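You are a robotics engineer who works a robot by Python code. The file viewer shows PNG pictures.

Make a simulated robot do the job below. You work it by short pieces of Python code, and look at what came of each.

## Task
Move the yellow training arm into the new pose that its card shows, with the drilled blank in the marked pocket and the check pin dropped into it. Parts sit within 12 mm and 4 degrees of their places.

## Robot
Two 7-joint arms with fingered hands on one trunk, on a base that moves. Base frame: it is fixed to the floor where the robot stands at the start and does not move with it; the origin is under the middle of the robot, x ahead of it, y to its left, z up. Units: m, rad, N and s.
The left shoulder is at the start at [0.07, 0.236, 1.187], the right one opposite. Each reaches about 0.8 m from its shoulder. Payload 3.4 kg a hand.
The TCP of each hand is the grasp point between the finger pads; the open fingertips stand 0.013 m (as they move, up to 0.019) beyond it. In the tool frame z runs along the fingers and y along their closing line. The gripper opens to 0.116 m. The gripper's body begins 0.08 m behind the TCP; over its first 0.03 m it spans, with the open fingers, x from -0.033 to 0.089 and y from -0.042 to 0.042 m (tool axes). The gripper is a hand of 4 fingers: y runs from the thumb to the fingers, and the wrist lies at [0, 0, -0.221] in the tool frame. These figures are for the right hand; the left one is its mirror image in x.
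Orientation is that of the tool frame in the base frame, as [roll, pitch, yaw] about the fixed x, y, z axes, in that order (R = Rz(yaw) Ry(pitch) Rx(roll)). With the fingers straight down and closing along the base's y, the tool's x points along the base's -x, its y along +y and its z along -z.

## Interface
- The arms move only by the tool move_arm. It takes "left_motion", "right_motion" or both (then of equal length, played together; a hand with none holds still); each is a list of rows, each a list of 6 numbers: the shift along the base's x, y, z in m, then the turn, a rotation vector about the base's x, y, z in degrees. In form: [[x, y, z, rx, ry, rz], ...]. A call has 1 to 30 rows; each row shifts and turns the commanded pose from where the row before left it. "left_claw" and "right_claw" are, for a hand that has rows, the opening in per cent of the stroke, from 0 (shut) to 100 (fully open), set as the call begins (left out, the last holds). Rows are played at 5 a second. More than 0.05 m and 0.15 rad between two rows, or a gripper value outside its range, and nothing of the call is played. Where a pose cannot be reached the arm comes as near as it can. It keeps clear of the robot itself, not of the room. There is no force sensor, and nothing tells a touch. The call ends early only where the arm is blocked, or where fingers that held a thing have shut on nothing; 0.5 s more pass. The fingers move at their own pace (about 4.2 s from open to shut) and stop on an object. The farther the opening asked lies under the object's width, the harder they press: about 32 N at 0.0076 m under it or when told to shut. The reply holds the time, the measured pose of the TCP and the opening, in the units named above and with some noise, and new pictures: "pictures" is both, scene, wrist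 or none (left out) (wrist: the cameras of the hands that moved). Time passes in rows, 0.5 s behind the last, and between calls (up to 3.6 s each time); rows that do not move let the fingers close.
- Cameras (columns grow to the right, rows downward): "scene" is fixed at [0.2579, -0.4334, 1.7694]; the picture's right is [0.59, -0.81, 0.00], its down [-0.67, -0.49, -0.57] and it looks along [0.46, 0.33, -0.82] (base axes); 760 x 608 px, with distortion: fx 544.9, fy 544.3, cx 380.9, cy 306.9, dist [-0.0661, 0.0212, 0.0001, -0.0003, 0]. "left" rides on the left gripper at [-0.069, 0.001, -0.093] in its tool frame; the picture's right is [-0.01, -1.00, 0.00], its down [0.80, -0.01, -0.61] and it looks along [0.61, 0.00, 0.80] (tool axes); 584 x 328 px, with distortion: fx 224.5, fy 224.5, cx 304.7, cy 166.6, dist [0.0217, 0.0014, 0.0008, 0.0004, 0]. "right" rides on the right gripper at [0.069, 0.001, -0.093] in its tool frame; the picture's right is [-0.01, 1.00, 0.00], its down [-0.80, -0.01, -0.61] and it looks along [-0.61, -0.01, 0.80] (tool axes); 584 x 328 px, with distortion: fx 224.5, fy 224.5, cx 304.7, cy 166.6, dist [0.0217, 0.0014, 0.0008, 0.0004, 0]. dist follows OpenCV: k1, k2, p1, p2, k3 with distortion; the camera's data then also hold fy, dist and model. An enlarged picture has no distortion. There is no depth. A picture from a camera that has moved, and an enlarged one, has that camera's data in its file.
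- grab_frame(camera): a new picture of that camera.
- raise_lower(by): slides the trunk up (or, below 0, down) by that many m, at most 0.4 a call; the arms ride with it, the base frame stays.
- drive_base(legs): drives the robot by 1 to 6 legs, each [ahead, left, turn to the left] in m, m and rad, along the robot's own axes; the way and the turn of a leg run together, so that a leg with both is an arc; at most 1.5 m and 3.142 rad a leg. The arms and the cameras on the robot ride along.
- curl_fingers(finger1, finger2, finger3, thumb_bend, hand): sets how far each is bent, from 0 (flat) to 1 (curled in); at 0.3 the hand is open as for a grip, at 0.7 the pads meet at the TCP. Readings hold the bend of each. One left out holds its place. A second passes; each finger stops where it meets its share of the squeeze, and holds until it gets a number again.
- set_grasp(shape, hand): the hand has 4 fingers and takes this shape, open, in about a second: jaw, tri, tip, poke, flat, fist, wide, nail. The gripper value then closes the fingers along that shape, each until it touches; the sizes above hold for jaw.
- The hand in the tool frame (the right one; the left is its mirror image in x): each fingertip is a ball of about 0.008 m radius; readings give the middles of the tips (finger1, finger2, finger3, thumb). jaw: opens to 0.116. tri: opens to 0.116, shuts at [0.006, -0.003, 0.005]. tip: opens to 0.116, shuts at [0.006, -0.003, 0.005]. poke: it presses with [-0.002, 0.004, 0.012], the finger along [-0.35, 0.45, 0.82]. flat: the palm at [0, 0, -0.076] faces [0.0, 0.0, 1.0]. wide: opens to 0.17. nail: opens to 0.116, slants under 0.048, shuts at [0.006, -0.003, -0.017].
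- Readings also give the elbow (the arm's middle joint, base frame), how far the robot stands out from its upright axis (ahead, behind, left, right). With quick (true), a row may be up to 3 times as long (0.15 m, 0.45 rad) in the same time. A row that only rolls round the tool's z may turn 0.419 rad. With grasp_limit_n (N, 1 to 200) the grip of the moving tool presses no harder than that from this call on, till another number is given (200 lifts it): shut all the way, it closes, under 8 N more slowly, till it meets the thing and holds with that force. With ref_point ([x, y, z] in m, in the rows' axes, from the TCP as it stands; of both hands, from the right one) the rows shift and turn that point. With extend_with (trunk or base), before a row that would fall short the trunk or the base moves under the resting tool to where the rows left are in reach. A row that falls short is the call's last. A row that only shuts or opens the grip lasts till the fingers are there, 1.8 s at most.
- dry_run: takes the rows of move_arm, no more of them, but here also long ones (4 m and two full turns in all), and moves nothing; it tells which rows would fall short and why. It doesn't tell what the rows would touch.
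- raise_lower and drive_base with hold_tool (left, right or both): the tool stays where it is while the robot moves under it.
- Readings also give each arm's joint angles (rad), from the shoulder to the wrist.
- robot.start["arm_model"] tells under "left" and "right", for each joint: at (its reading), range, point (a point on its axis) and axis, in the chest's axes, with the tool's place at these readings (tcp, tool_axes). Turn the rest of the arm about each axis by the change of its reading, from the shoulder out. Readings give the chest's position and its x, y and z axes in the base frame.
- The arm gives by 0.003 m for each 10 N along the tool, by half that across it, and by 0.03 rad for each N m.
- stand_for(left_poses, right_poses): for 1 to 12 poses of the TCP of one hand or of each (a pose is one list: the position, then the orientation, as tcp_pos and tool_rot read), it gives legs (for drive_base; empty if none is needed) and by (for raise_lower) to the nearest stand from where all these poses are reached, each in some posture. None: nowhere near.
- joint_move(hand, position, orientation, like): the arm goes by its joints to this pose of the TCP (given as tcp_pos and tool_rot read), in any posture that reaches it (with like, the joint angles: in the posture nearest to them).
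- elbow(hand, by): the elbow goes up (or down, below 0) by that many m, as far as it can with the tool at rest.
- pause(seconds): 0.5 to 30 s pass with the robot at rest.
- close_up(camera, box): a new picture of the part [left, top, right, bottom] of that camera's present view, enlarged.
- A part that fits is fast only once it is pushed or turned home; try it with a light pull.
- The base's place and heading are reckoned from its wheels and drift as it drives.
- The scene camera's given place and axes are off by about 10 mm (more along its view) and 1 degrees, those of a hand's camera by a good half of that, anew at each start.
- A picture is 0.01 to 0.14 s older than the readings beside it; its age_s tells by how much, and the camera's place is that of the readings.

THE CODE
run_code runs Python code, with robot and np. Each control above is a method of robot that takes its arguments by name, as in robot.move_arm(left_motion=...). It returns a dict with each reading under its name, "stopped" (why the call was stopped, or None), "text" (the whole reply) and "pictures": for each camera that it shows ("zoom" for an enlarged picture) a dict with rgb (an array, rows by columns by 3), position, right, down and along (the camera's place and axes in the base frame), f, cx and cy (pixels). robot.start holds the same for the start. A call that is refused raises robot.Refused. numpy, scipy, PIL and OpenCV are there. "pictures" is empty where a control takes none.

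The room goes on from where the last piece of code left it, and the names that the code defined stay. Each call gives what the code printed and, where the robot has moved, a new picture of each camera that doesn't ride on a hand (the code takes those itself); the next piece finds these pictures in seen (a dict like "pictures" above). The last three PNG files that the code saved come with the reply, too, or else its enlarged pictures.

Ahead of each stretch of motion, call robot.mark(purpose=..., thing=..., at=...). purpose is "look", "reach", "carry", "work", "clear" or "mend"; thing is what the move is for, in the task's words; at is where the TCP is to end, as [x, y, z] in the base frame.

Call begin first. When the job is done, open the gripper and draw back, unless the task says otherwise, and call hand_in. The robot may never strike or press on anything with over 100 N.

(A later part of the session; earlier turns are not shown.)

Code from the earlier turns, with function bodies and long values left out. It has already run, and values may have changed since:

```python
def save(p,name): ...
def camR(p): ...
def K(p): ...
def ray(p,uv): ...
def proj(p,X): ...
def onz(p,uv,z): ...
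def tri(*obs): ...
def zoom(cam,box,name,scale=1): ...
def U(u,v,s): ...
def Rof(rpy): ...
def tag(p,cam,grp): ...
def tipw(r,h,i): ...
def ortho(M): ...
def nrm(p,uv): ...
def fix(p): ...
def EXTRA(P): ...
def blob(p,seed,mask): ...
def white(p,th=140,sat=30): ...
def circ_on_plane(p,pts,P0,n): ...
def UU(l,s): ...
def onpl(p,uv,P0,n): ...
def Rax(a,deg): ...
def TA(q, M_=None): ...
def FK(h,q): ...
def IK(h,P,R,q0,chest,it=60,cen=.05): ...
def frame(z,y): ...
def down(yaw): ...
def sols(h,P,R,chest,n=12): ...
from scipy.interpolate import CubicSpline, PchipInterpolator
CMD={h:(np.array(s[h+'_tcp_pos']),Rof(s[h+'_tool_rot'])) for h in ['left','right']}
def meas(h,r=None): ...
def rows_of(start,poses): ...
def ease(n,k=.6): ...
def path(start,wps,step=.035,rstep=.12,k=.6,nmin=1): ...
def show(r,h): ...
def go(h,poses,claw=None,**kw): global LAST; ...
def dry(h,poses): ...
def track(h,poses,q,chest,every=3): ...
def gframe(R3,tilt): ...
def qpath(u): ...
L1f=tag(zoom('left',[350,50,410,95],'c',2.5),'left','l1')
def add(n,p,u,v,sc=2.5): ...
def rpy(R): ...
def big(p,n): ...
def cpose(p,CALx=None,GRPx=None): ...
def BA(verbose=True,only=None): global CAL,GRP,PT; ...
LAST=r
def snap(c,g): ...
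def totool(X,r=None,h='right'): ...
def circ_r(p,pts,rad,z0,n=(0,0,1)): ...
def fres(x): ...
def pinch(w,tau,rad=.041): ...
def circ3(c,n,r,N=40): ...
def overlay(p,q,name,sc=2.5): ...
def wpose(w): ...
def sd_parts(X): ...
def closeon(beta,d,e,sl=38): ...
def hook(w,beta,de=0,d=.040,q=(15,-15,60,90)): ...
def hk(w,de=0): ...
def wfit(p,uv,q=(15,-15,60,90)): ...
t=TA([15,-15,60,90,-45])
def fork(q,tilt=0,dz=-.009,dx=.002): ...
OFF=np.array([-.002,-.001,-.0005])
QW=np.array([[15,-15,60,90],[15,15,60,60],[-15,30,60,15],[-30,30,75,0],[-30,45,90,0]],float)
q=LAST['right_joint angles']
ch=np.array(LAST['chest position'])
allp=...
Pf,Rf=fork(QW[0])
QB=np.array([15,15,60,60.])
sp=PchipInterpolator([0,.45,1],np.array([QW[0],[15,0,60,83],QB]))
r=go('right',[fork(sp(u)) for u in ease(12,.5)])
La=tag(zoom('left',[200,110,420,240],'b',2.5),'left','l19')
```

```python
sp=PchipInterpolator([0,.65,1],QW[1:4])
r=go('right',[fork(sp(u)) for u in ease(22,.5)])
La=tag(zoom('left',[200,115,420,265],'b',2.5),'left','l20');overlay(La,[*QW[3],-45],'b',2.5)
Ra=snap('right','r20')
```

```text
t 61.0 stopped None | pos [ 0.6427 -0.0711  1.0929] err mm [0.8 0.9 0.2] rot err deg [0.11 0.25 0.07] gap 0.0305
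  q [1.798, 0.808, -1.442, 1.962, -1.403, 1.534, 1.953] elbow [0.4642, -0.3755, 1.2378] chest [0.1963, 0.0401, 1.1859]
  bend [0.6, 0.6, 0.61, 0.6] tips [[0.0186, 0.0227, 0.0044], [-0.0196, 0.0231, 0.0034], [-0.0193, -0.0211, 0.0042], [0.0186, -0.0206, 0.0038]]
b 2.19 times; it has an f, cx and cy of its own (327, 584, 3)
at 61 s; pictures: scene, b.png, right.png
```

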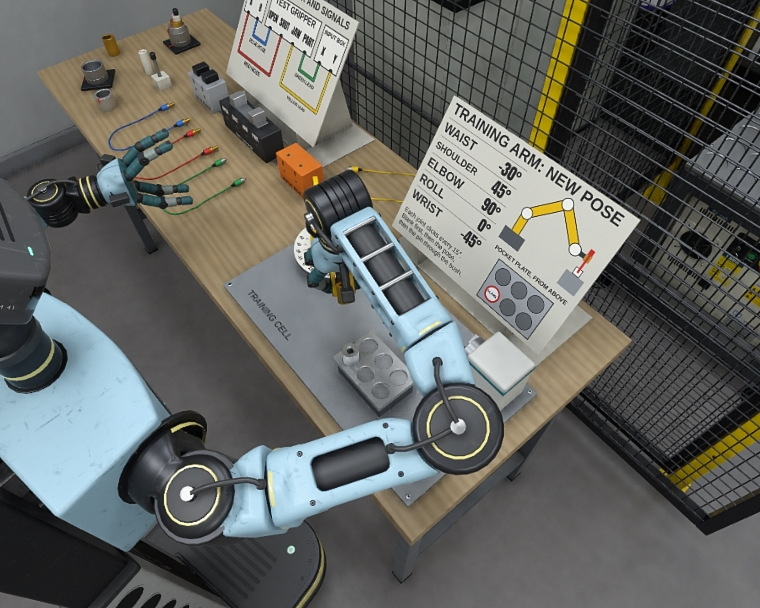

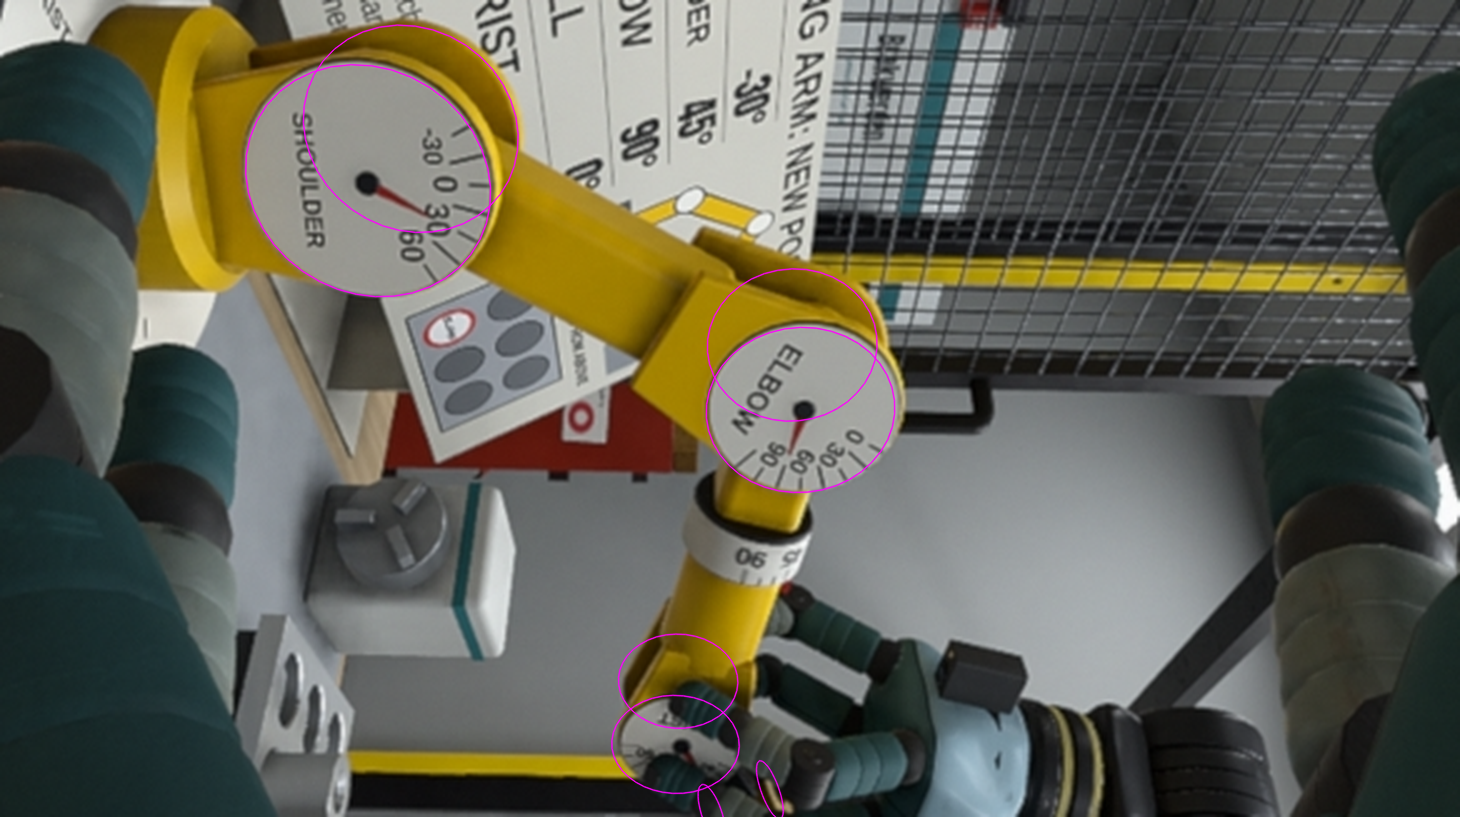

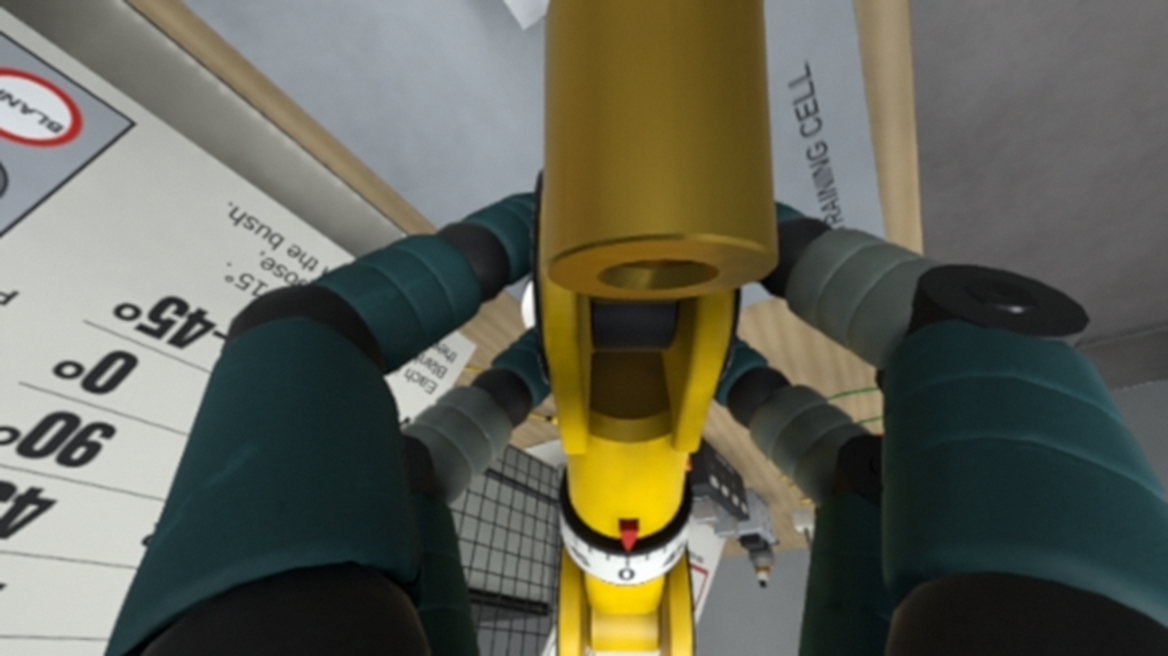

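```python
r=go('right',[fork(QW[3]+(QW[4]-QW[3])*u) for u in ease(10,.7)])
La=tag(zoom('left',[200,125,420,275],'b',2.5),'left','l21');overlay(La,[*QW[4],-45],'b',2.5)
Ra=snap('right','r21')
```

```text
t 63.4 stopped None | pos [ 0.6469 -0.0679  0.999 ] err mm [1.7 0.7 0.4] rot err deg [0.05 0.33 0.21] gap 0.0305
  q [1.429, 1.213, -1.538, 2.354, -2.0, 0.806, 2.046] elbow [0.3822, -0.4438, 1.1698] chest [0.1961, 0.0401, 1.1859]
  bend [0.6, 0.6, 0.61, 0.6] tips [[0.0186, 0.0227, 0.0044], [-0.0196, 0.0231, 0.0034], [-0.0193, -0.0211, 0.0042], [0.0197, -0.0223, 0.0045]]
b 2.19 times; it has an f, cx and cy of its own (327, 584, 3)
at 63 s; pictures: scene, b.png, right.png
```

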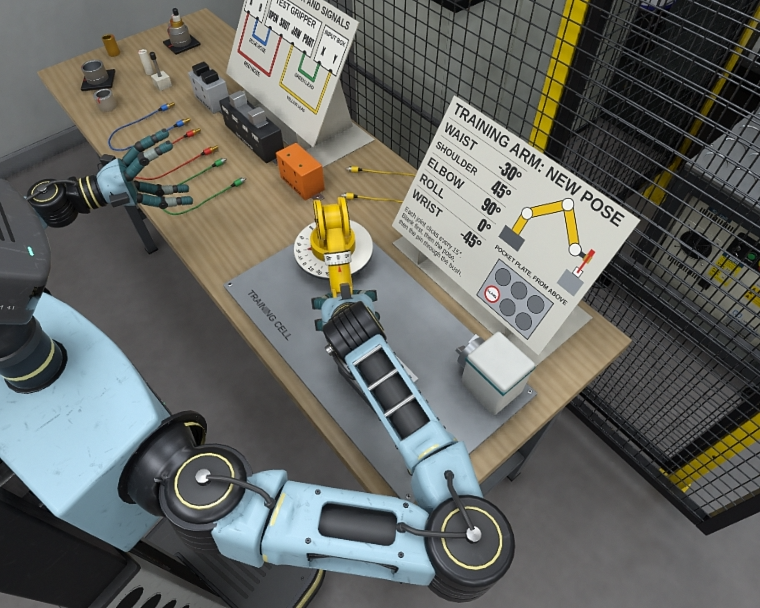

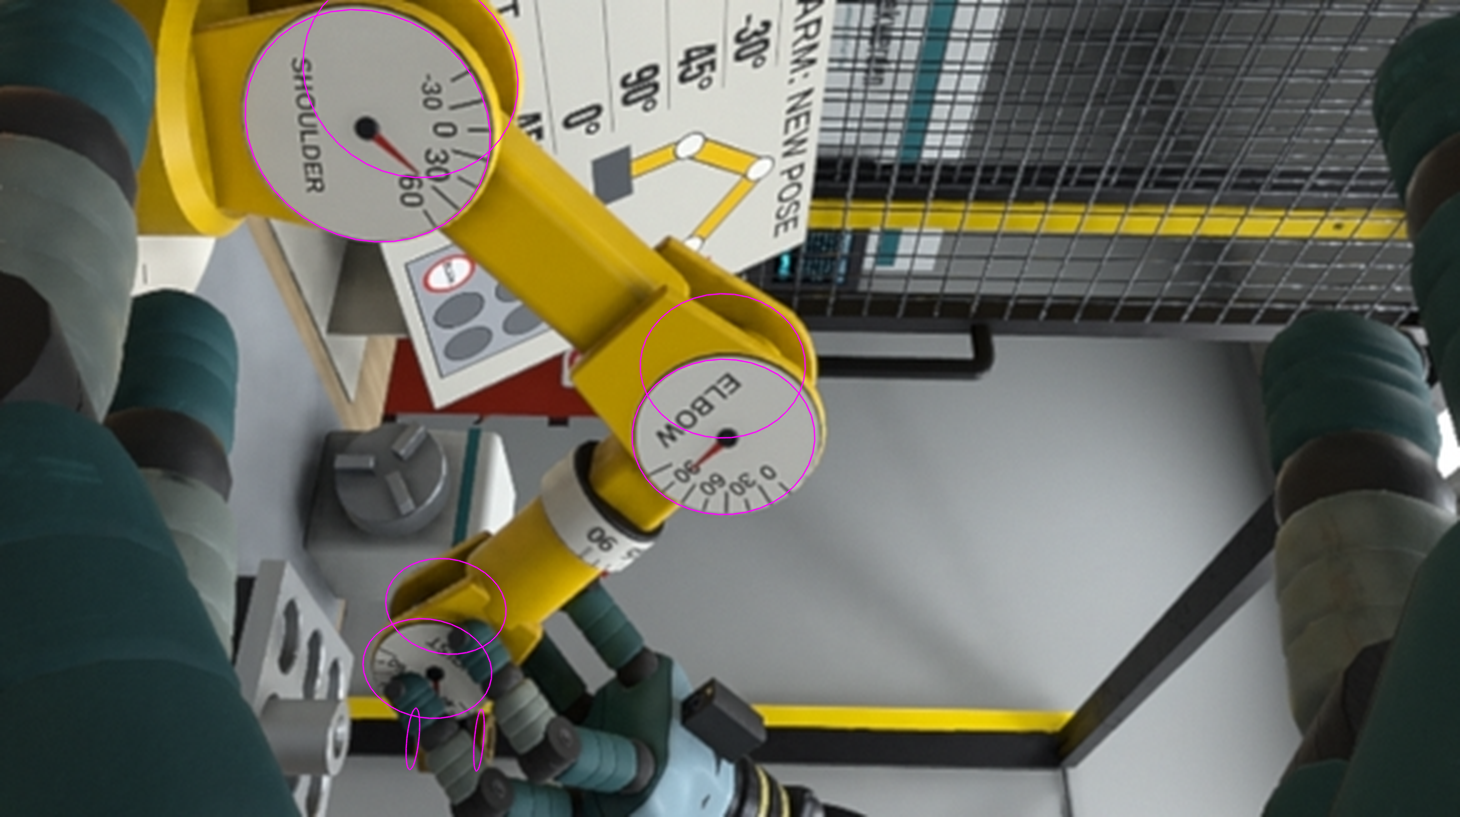

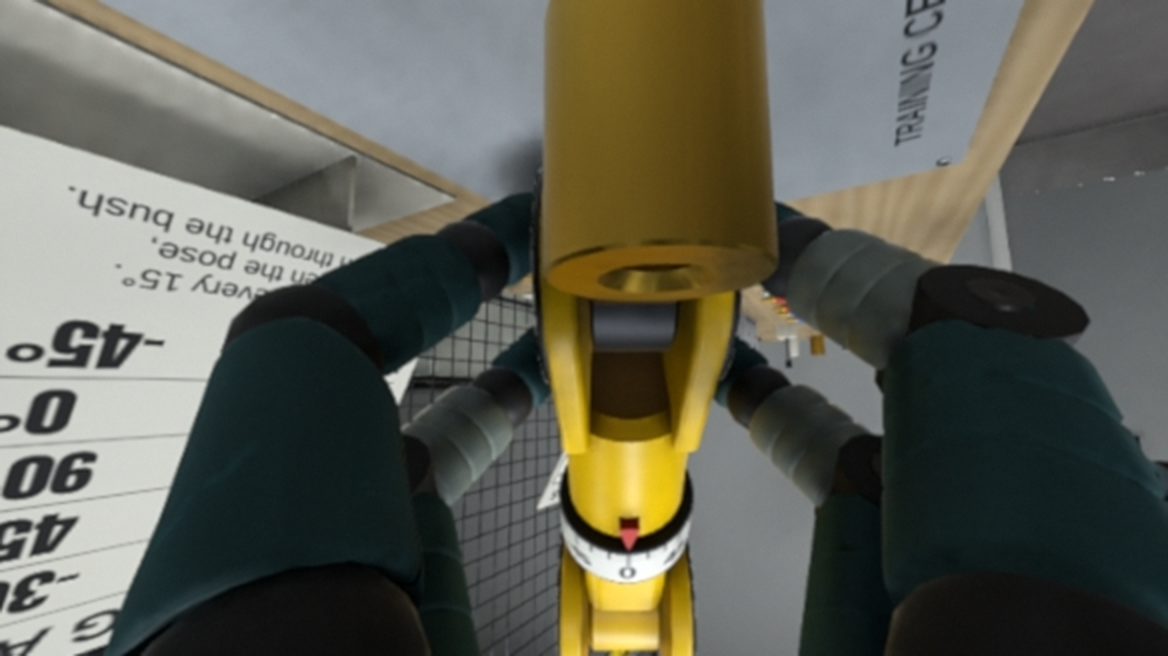

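```python
RP=down(-5)
PIN=np.array([.518,-.3104,.9535])
PP=PIN-RP@[.019,0,.005]
P,R=CMD['right'];tF=TA([-30,45,90,0,-45])
ps=path(CMD['right'],[(P+[-.03,-.03,.07],gframe(tF['R3'],-20)),([.575,-.20,1.075],Rax(tF['R3'][:,1],-8)@down(17)),(PP+[0,0,.05],RP)],k=.6)
ch=np.array(LAST['chest position'])
q=track('right',ps,LAST['right_joint angles'],ch,3)
for p_,R_ in ps[:12]: print([(tF['R4'].T@(p_+R_@[a,b,.005]-tF['W'])).round(3) for a,b in [(.019,.035),(-.019,.035),(.019,-.035)]])
dry('right',ps+[(PP,RP),(PP+[0,0,.06],RP),(np.array([.625,-.111,1.125]),RP),(np.array([.625,-.111,1.025]),RP)])
track('right',[(PP,RP),(PP+[0,0,.06],RP),(np.array([.625,-.111,1.125]),RP),(np.array([.625,-.111,1.025]),RP)],q,ch,1)
```

```text
0 [ 0.642 -0.071  1.007] [ 1.44  1.22 -1.51  2.36 -1.95  0.86  2.04] 0.0 0.15 [ 0.38 -0.44  1.17]
3 [ 0.63  -0.081  1.041] [ 1.54  1.19 -1.42  2.34 -1.73  1.09  1.98] 0.0 0.17 [ 0.39 -0.44  1.19]
6 [ 0.612 -0.103  1.069] [ 1.69  1.1  -1.39  2.25 -1.5   1.39  1.98] 0.0 0.26 [ 0.41 -0.43  1.21]
9 [ 0.595 -0.142  1.074] [ 1.86  1.05 -1.52  2.16 -1.36  1.61  2.16] 0.0 0.35 [ 0.42 -0.42  1.23]
12 [ 0.577 -0.195  1.075] [ 2.08  1.03 -1.79  2.05 -1.22  1.76  2.26] 0.0 0.24 [ 0.41 -0.42  1.26]
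15 [ 0.557 -0.252  1.052] [ 2.14  1.31 -1.89  2.17 -1.31  1.75  2.33] 0.0 0.26 [ 0.35 -0.45  1.23]
18 [ 0.543 -0.294  1.022] [ 1.99  1.53 -1.8   2.24 -1.43  1.73  2.32] 0.0 0.27 [ 0.3  -0.47  1.2 ]
20 [ 0.537 -0.312  1.008] [ 1.88  1.62 -1.72  2.25 -1.48  1.7   2.3 ] 0.0 0.26 [ 0.28 -0.47  1.19]
[array([ 0.001, -0.036,  0.012]), array([-0.025, -0.036, -0.016]), array([0.001, 0.034, 0.012])]
[array([-0.009, -0.037,  0.017]), array([-0.034, -0.037, -0.012]), array([-0.009,  0.033,  0.017])]
[array([-0.021, -0.037,  0.022]), array([-0.045, -0.037, -0.007]), array([-0.021,  0.033,  0.022])]
[array([-0.035, -0.038,  0.03 ]), array([-0.057, -0.038, -0.001]), array([-0.035,  0.032,  0.03 ])]
[array([-0.05 , -0.038,  0.039]), array([-0.07 , -0.038,  0.006]), array([-0.05 ,  0.032,  0.039])]
[array([-0.062, -0.037,  0.049]), array([-0.08 , -0.037,  0.015]), array([-0.062,  0.033,  0.049])]
[array([-0.067, -0.035,  0.06 ]), array([-0.082, -0.034,  0.025]), array([-0.067,  0.035,  0.062])]
[array([-0.07 , -0.033,  0.071]), array([-0.082, -0.029,  0.035]), array([-0.069,  0.037,  0.077])]
[array([-0.073, -0.029,  0.082]), array([-0.082, -0.022,  0.046]), array([-0.072,  0.04 ,  0.094])]
[array([-0.075, -0.023,  0.094]), array([-0.081, -0.014,  0.058]), array([-0.075,  0.045,  0.112])]
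[array([-0.077, -0.016,  0.108]), array([-0.08 , -0.004,  0.072]), array([-0.078,  0.05 ,  0.13 ])]
[array([-0.078, -0.009,  0.122]), array([-0.078,  0.006,  0.087]), array([-0.081,  0.056,  0.149])]
25 every row is in reach
right fingertips at the last pose, as now bent (base frame): [[0.61, -0.086, 1.022], [0.648, -0.089, 1.022], [0.644, -0.133, 1.021], [0.606, -0.13, 1.021]]
0 [ 0.537 -0.312  0.958] [ 1.74  1.63 -1.76  2.27 -1.59  1.56  2.3 ] 0.0 0.25 [ 0.28 -0.47  1.18]
1 [ 0.537 -0.312  1.018] [ 1.8   1.61 -1.61  2.25 -1.46  1.73  2.3 ] 0.0 0.27 [ 0.28 -0.47  1.19]
2 [ 0.625 -0.111  1.125] [ 2.05  0.75 -1.64  1.8  -1.17  1.74  2.73] 0.0 0.27 [ 0.46 -0.36  1.29]
3 [ 0.625 -0.111  1.025] [ 1.94  0.79 -1.8   1.93 -1.32  1.51  2.76] 0.0 0.24 [ 0.46 -0.37  1.26]
at 63 s; pictures: scene
```

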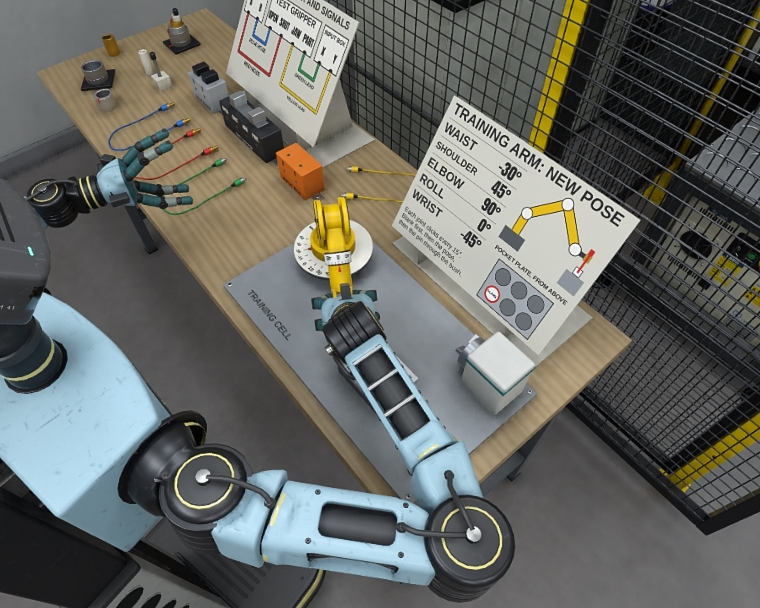

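```python
robot.mark(purpose='clear',thing='yellow training arm',at=P.tolist())
r=go('right',[CMD['right']],claw=46)
assert r['right_finger_gap']>.048
robot.mark(purpose='reach',thing='check pin',at=PP.tolist())
r=go('right',ps);RR22=r
La=tag(zoom('left',[200,125,420,275],'b',2.5),'left','l22');overlay(La,[*QW[4],-45],'b',2.5)
Sa=tag(zoom('scene',[270,190,420,380],'c',2),'scene',None)
Ra=tag(zoom('right',[230,10,400,150],'a',2.5),'right','r22')
```

```text
t 65.2 stopped None | pos [ 0.6465 -0.068   0.9992] err mm [1.3 0.6 0.6] rot err deg [0.13 0.25 0.21] gap 0.0531
  q [1.428, 1.211, -1.536, 2.351, -2.002, 0.805, 2.046] elbow [0.3822, -0.4438, 1.1698] chest [0.1954, 0.0413, 1.1866]
  bend [0.52, 0.52, 0.52, 0.52] tips [[0.0188, 0.0349, 0.0053], [-0.0197, 0.0346, 0.0047], [-0.0195, -0.0335, 0.0053], [0.0184, -0.035, 0.0045]]
t 69.7 stopped None | pos [ 0.5379 -0.3122  1.0086] err mm [ 1.  -0.1  0.1] rot err deg [ 0.2  -0.08 -0.02] gap 0.0531
  q [1.676, 1.597, -1.52, 2.244, -1.473, 1.689, 2.302] elbow [0.2808, -0.4721, 1.1919] chest [0.1931, 0.0401, 1.1879]
  bend [0.52, 0.52, 0.52, 0.52] tips [[0.0188, 0.0349, 0.0053], [-0.0197, 0.0346, 0.0047], [-0.0195, -0.0335, 0.0053], [0.0184, -0.035, 0.0045]]
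b 2.19 times; it has an f, cx and cy of its own (327, 584, 3)
c 3.17 times; it has an f, cx and cy of its own (607, 760, 3)
a 2.36 times; it has an f, cx and cy of its own (327, 584, 3)
at 70 s; pictures: scene, b.png, c.png, a.png
```

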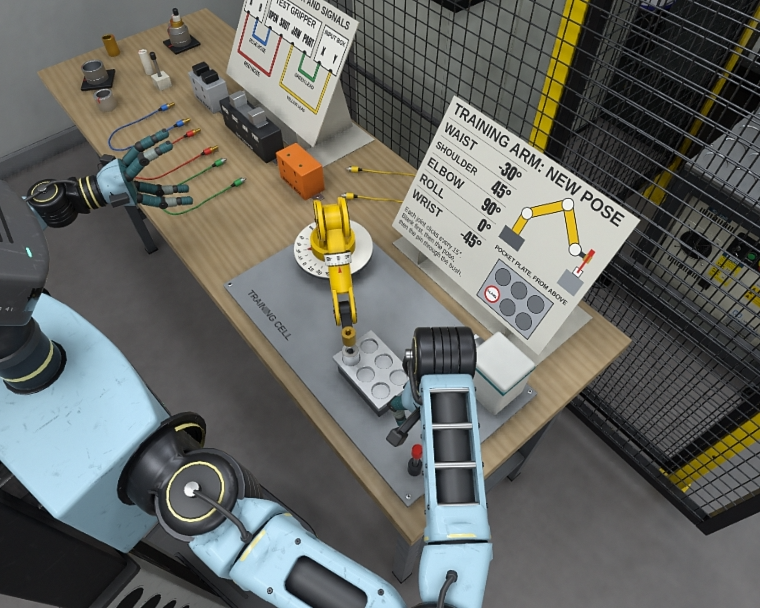

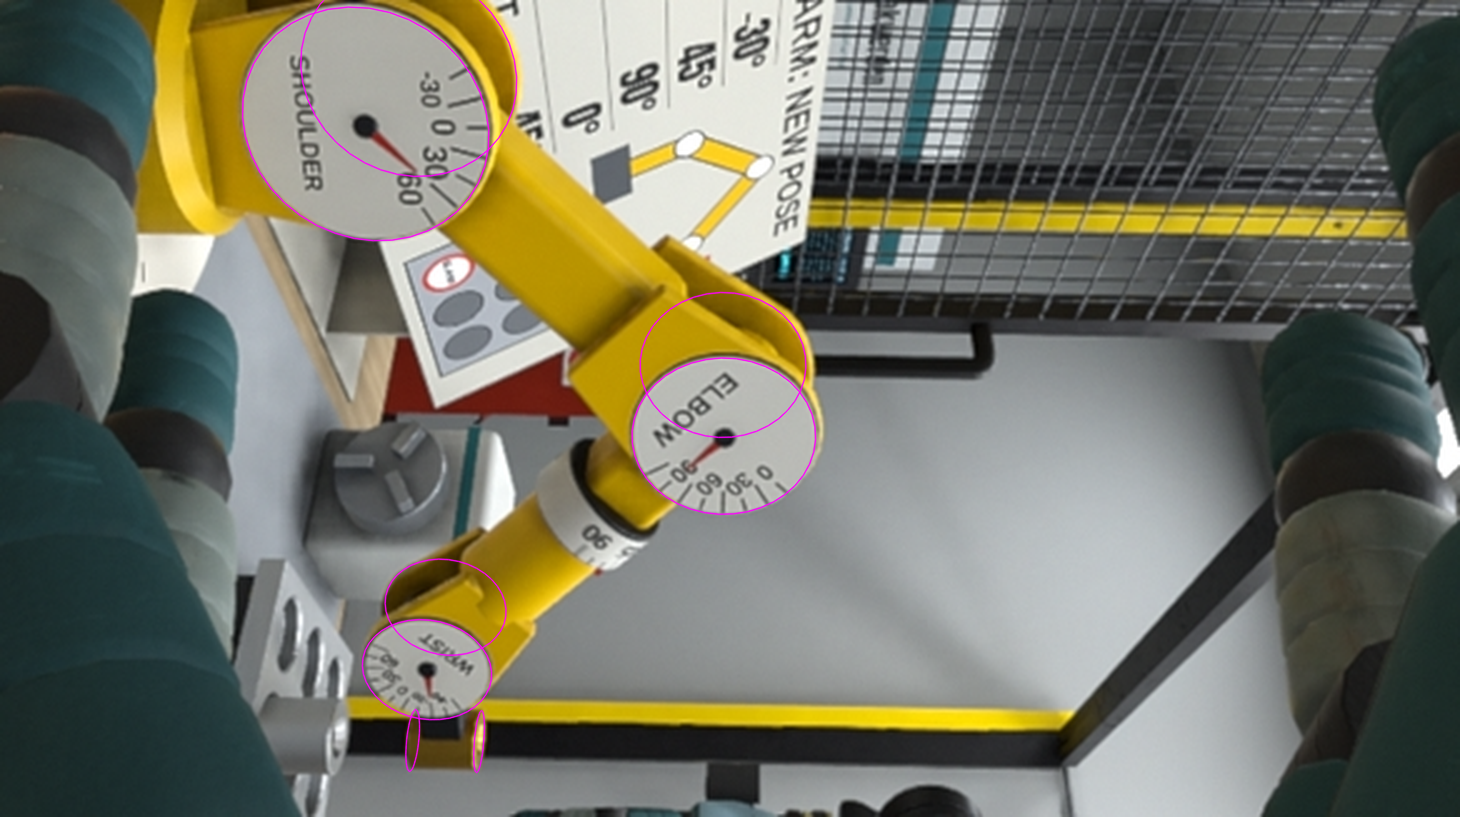

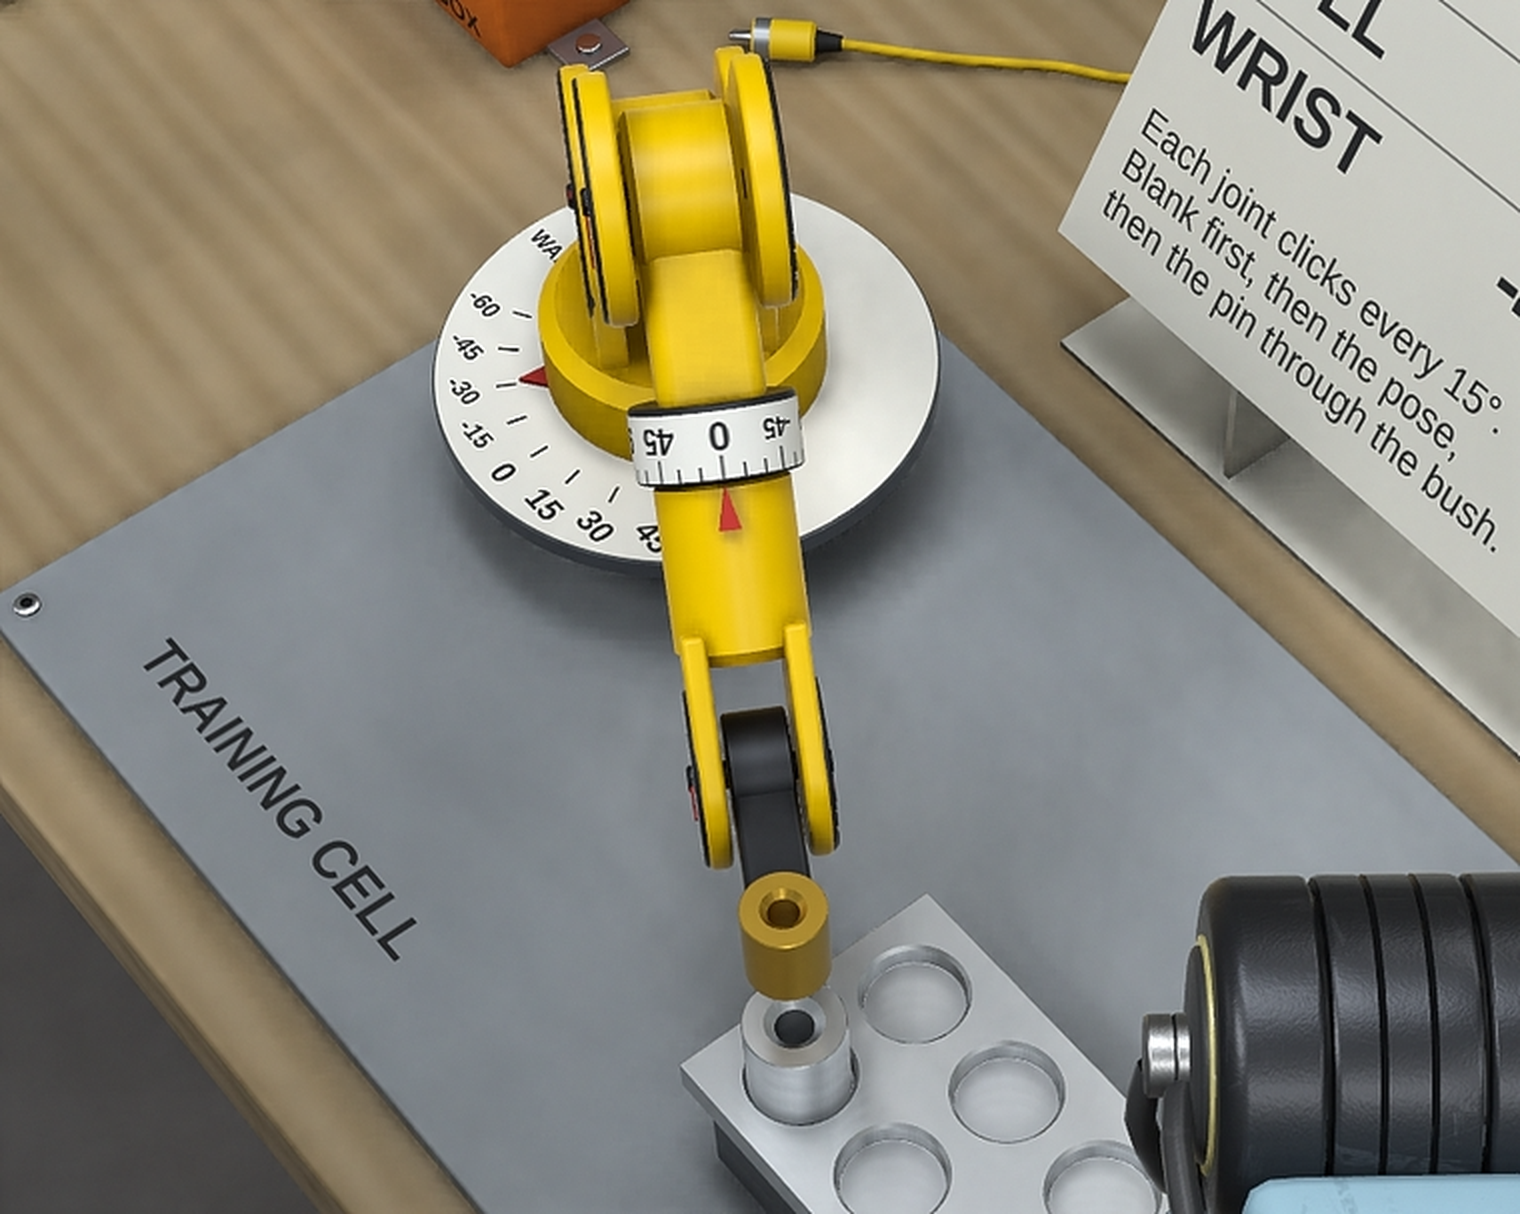

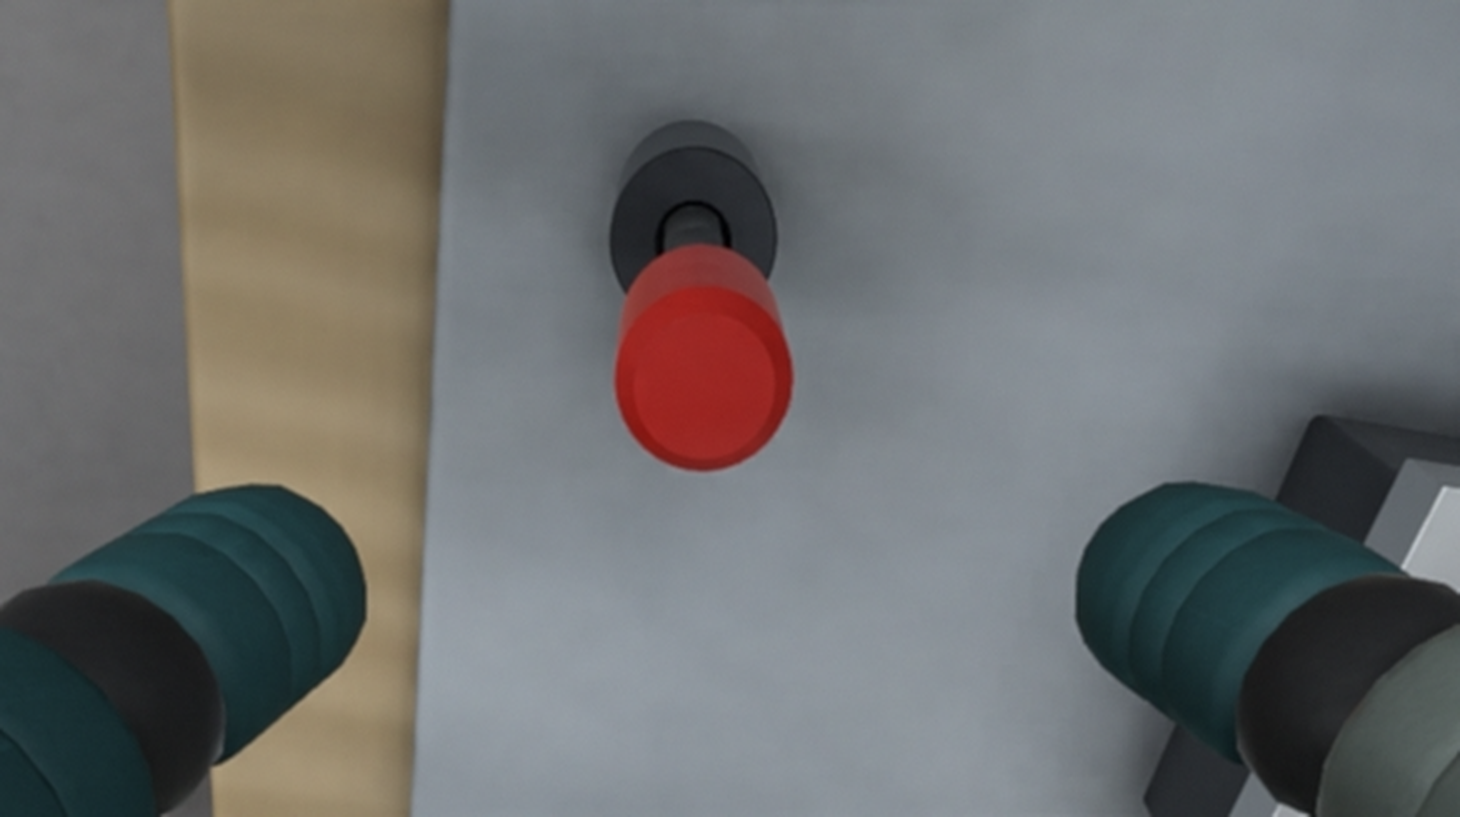

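```python
BUSH=tri((fix(La),U(479,740,2.5)),(fix(Sa),U(784,910,2)));print('bush',BUSH,onz(fix(Sa),U(784,910,2),1.005),'blank',onz(fix(Sa),U(794,1022,2),.9462),tF['T'])
X=onz(fix(Ra),U(704,385,2.5),.9624);print(X,totool(X))
c=circ_r(Ra,UU([(615,380),(794,378),(704,286),(704,471),(641,444),(768,443)],2.5),.009,.96);print(c,totool(c[0]))
X=onz(fix(Ra),U(693.5,240,2.5),.8904);print(X,totool(X))
Lb=tag(zoom('left',[225,258,325,314],'b',2.5),'left','l22')
for i in range(4): print((proj(fix(Lb),tipw(LAST,'right',i))+.5)*2.5)
print((proj(fix(Lb),PT['pin0'])+.5)*2.5)
```

```text
bush (array([ 0.6057, -0.1091,  1.0047]), [np.float64(0.00029003180938404416), np.float64(0.00029003180938427)]) [ 0.6053 -0.1093  1.005 ] blank [ 0.6052 -0.1094  0.9462] [ 0.6057 -0.1097  0.9906]
[ 0.5154 -0.3106  0.9624] [ 0.0226 -0.0005  0.0462]
(array([ 0.5161, -0.3105,  0.9589]), np.float64(2.523016516985891e-05)) [ 0.0219 -0.0004  0.0496]
[ 0.5156 -0.3105  0.8904] [ 0.0225 -0.0007  0.1182]
b 5.87 times; it has an f, cx and cy of its own (327, 584, 3)
[[663.8887 501.5345]]
[[683.7057 281.5843]]
[[718.7923 288.8554]]
[[709.3389 486.6372]]
[[484.7287 497.8084]]
at 70 s; pictures: b.png
```

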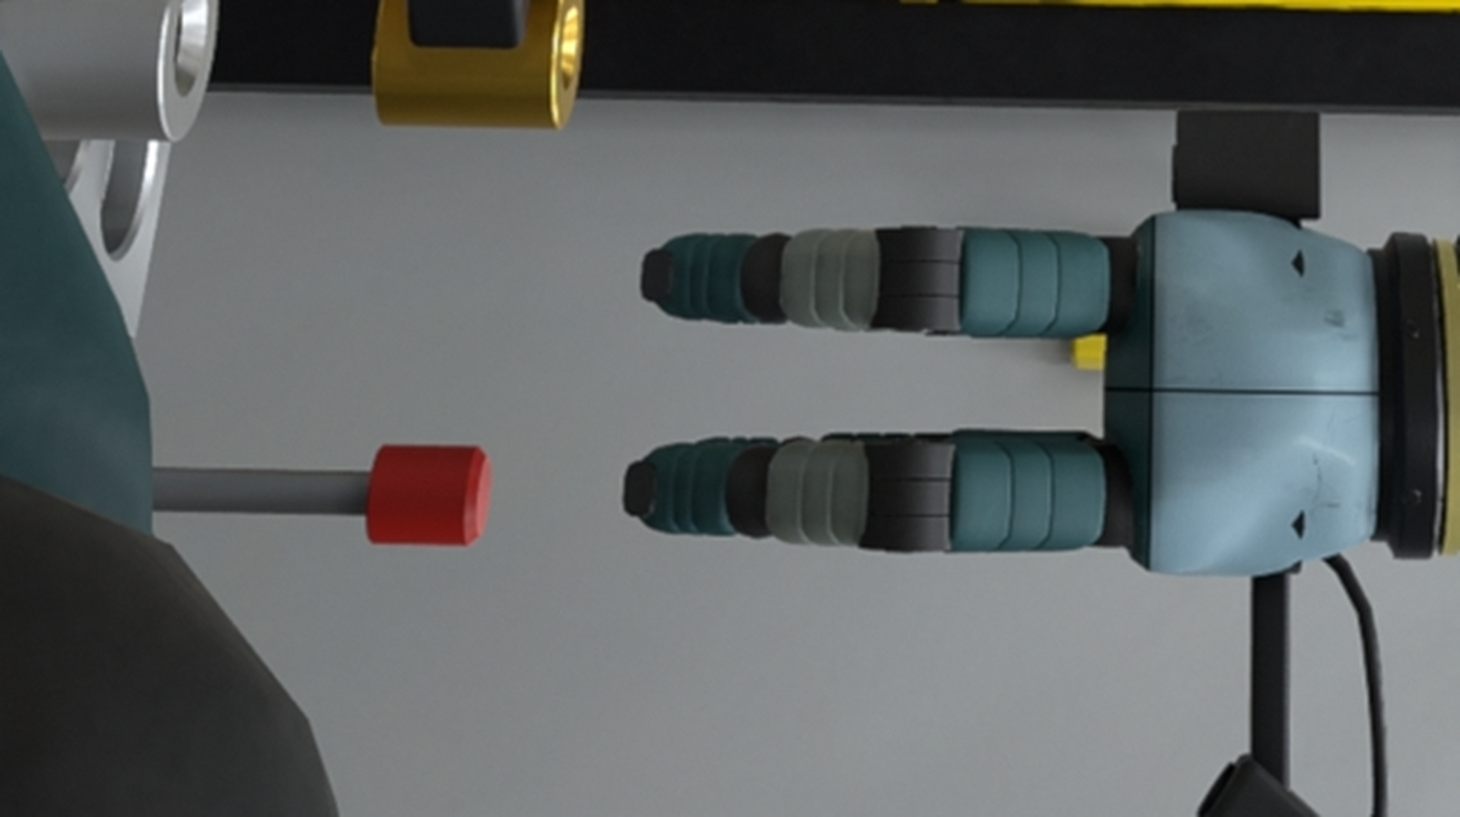

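```python
PP2=PP+[-.0023,0,0]
r=go('right',path(CMD['right'],[(PP2,RP)],nmin=6,k=.8),claw=28)
Lb=tag(zoom('left',[225,258,325,314],'b',2.5),'left','l23')
Ra=tag(zoom('right',[240,40,390,160],'a',2),'right','r23')
```

```text
t 71.5 stopped None | pos [ 0.5361 -0.3132  0.9576] err mm [ 1.5 -1.1 -0.9] rot err deg [0.1  0.05 0.1 ] gap 0.0314
  q [1.567, 1.616, -1.593, 2.265, -1.585, 1.55, 2.297] elbow [0.2751, -0.4726, 1.1885] chest [0.1933, 0.0404, 1.1879]
  bend [0.58, 0.59, 0.59, 0.59] tips [[0.0196, 0.0248, 0.0054], [-0.0191, 0.0235, 0.0042], [-0.0189, -0.0255, 0.0054], [0.0188, -0.0249, 0.0049]]
b 5.87 times; it has an f, cx and cy of its own (327, 584, 3)
a 2.74 times; it has an f, cx and cy of its own (327, 584, 3)
at 71 s; pictures: scene, b.png, a.png
```

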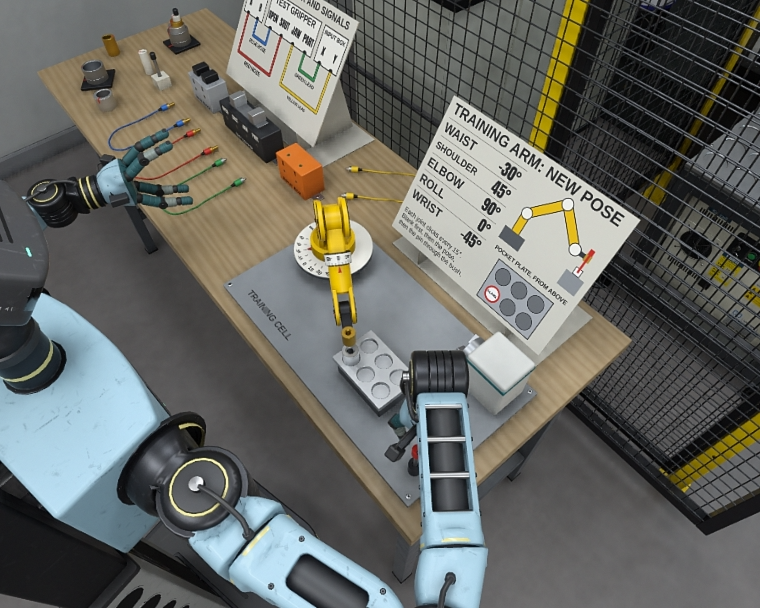

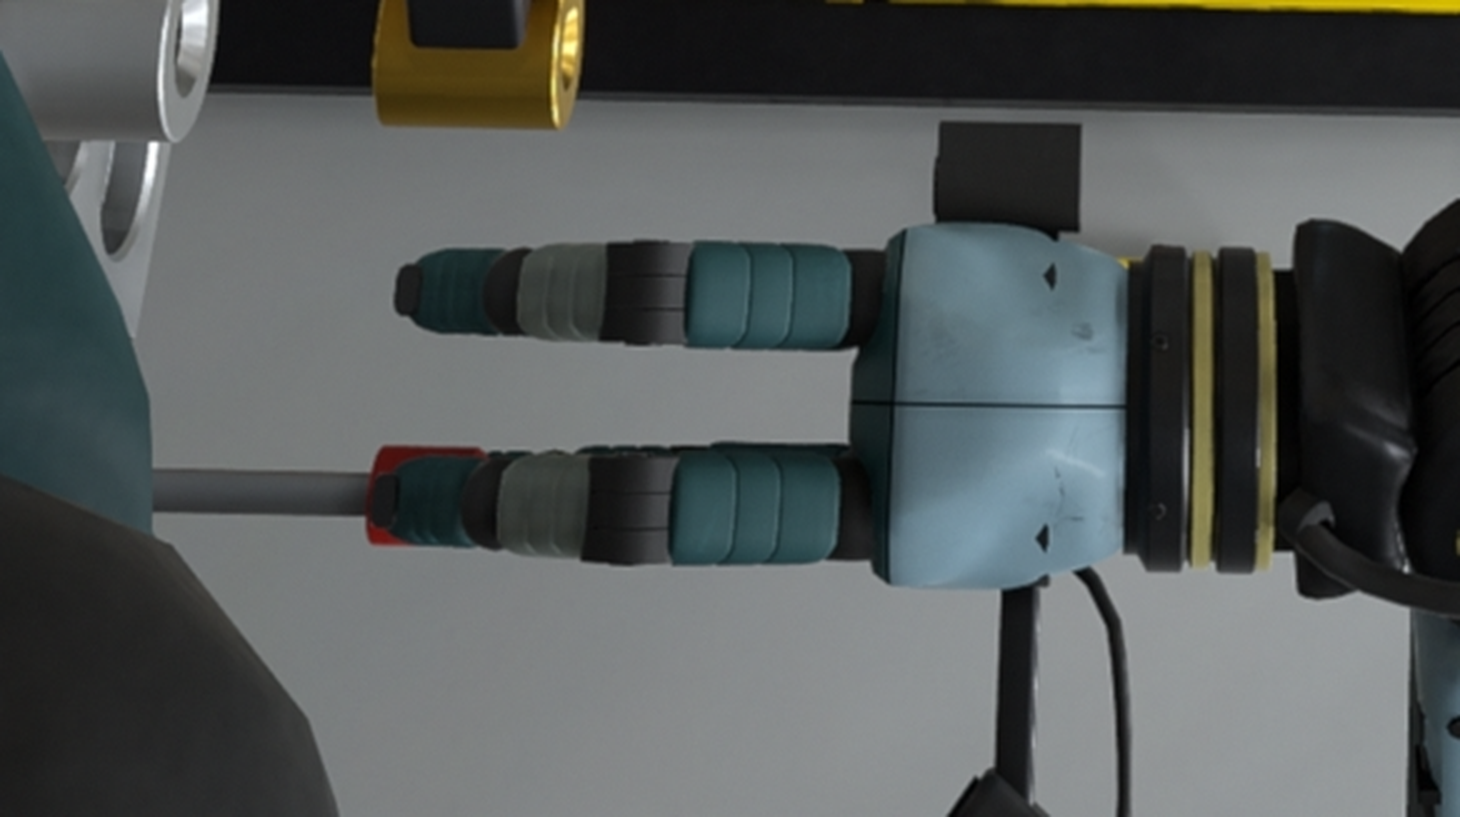

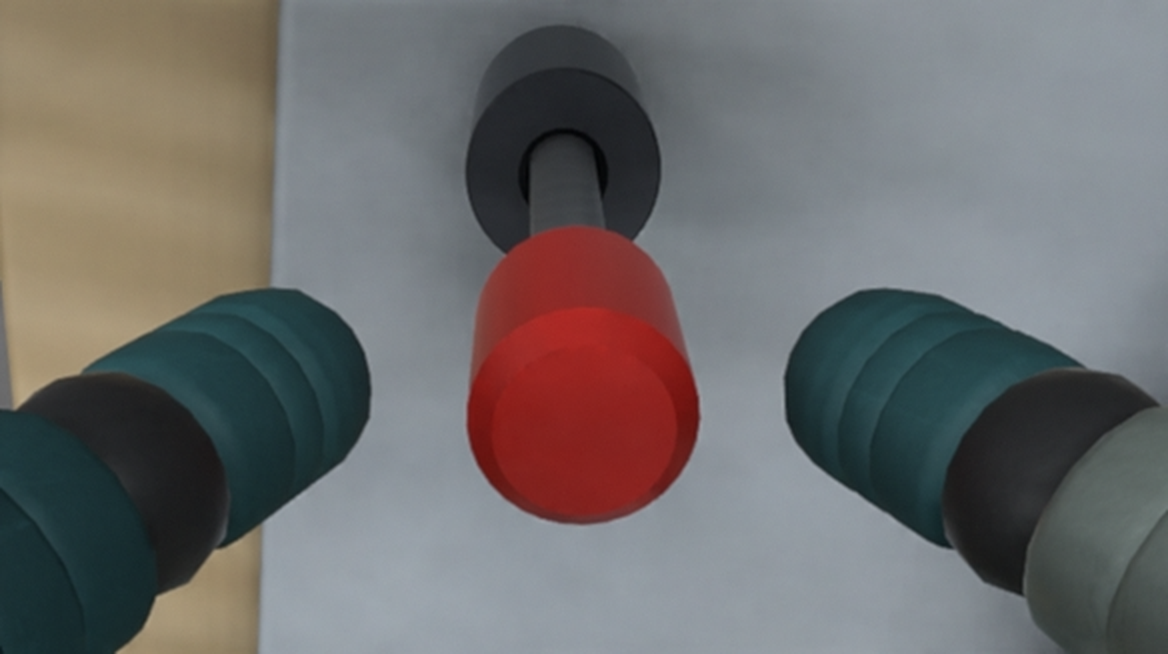

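```python
r=go('right',[CMD['right']],claw=0,grasp_limit_n=18)
ft=r['right_fingertips']; assert ft[0][1]-ft[3][1]>.026
robot.mark(purpose='carry',thing='check pin',at=[.624,-.111,1.025])
r=go('right',path(CMD['right'],[(PP2+[0,0,.045],RP)],nmin=6,k=.7))
Lb=tag(zoom('left',[225,258,325,314],'b',2.5),'left','l24')
Ra=tag(zoom('right',[240,40,390,160],'a',2),'right','r24')
```

```text
t 73.5 stopped None | pos [ 0.5364 -0.313   0.9576] err mm [ 1.8 -0.9 -0.9] rot err deg [0.21 0.04 0.1 ] gap 0.0086
  q [1.567, 1.616, -1.593, 2.265, -1.585, 1.548, 2.297] elbow [0.2751, -0.4726, 1.1885] chest [0.1934, 0.0404, 1.1879]
  bend [0.65, 0.72, 0.72, 0.66] tips [[0.019, 0.0151, 0.0054], [-0.0192, 0.0057, 0.0043], [-0.0185, -0.0043, 0.0029], [0.019, -0.0123, 0.0032]]
t 75.2 stopped None | pos [ 0.5364 -0.3122  1.0054] err mm [ 1.8 -0.1  1.9] rot err deg [ 0.09 -0.06  0.1 ] gap 0.0085
  q [1.632, 1.609, -1.489, 2.257, -1.48, 1.681, 2.3] elbow [0.2779, -0.4691, 1.1906] chest [0.1935, 0.0404, 1.1879]
  bend [0.65, 0.72, 0.72, 0.66] tips [[0.019, 0.0151, 0.0054], [-0.0192, 0.0057, 0.0043], [-0.0185, -0.0043, 0.0029], [0.019, -0.0123, 0.0032]]
b 5.87 times; it has an f, cx and cy of its own (327, 584, 3)
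a 2.74 times; it has an f, cx and cy of its own (327, 584, 3)
at 75 s; pictures: scene, b.png, a.png
```

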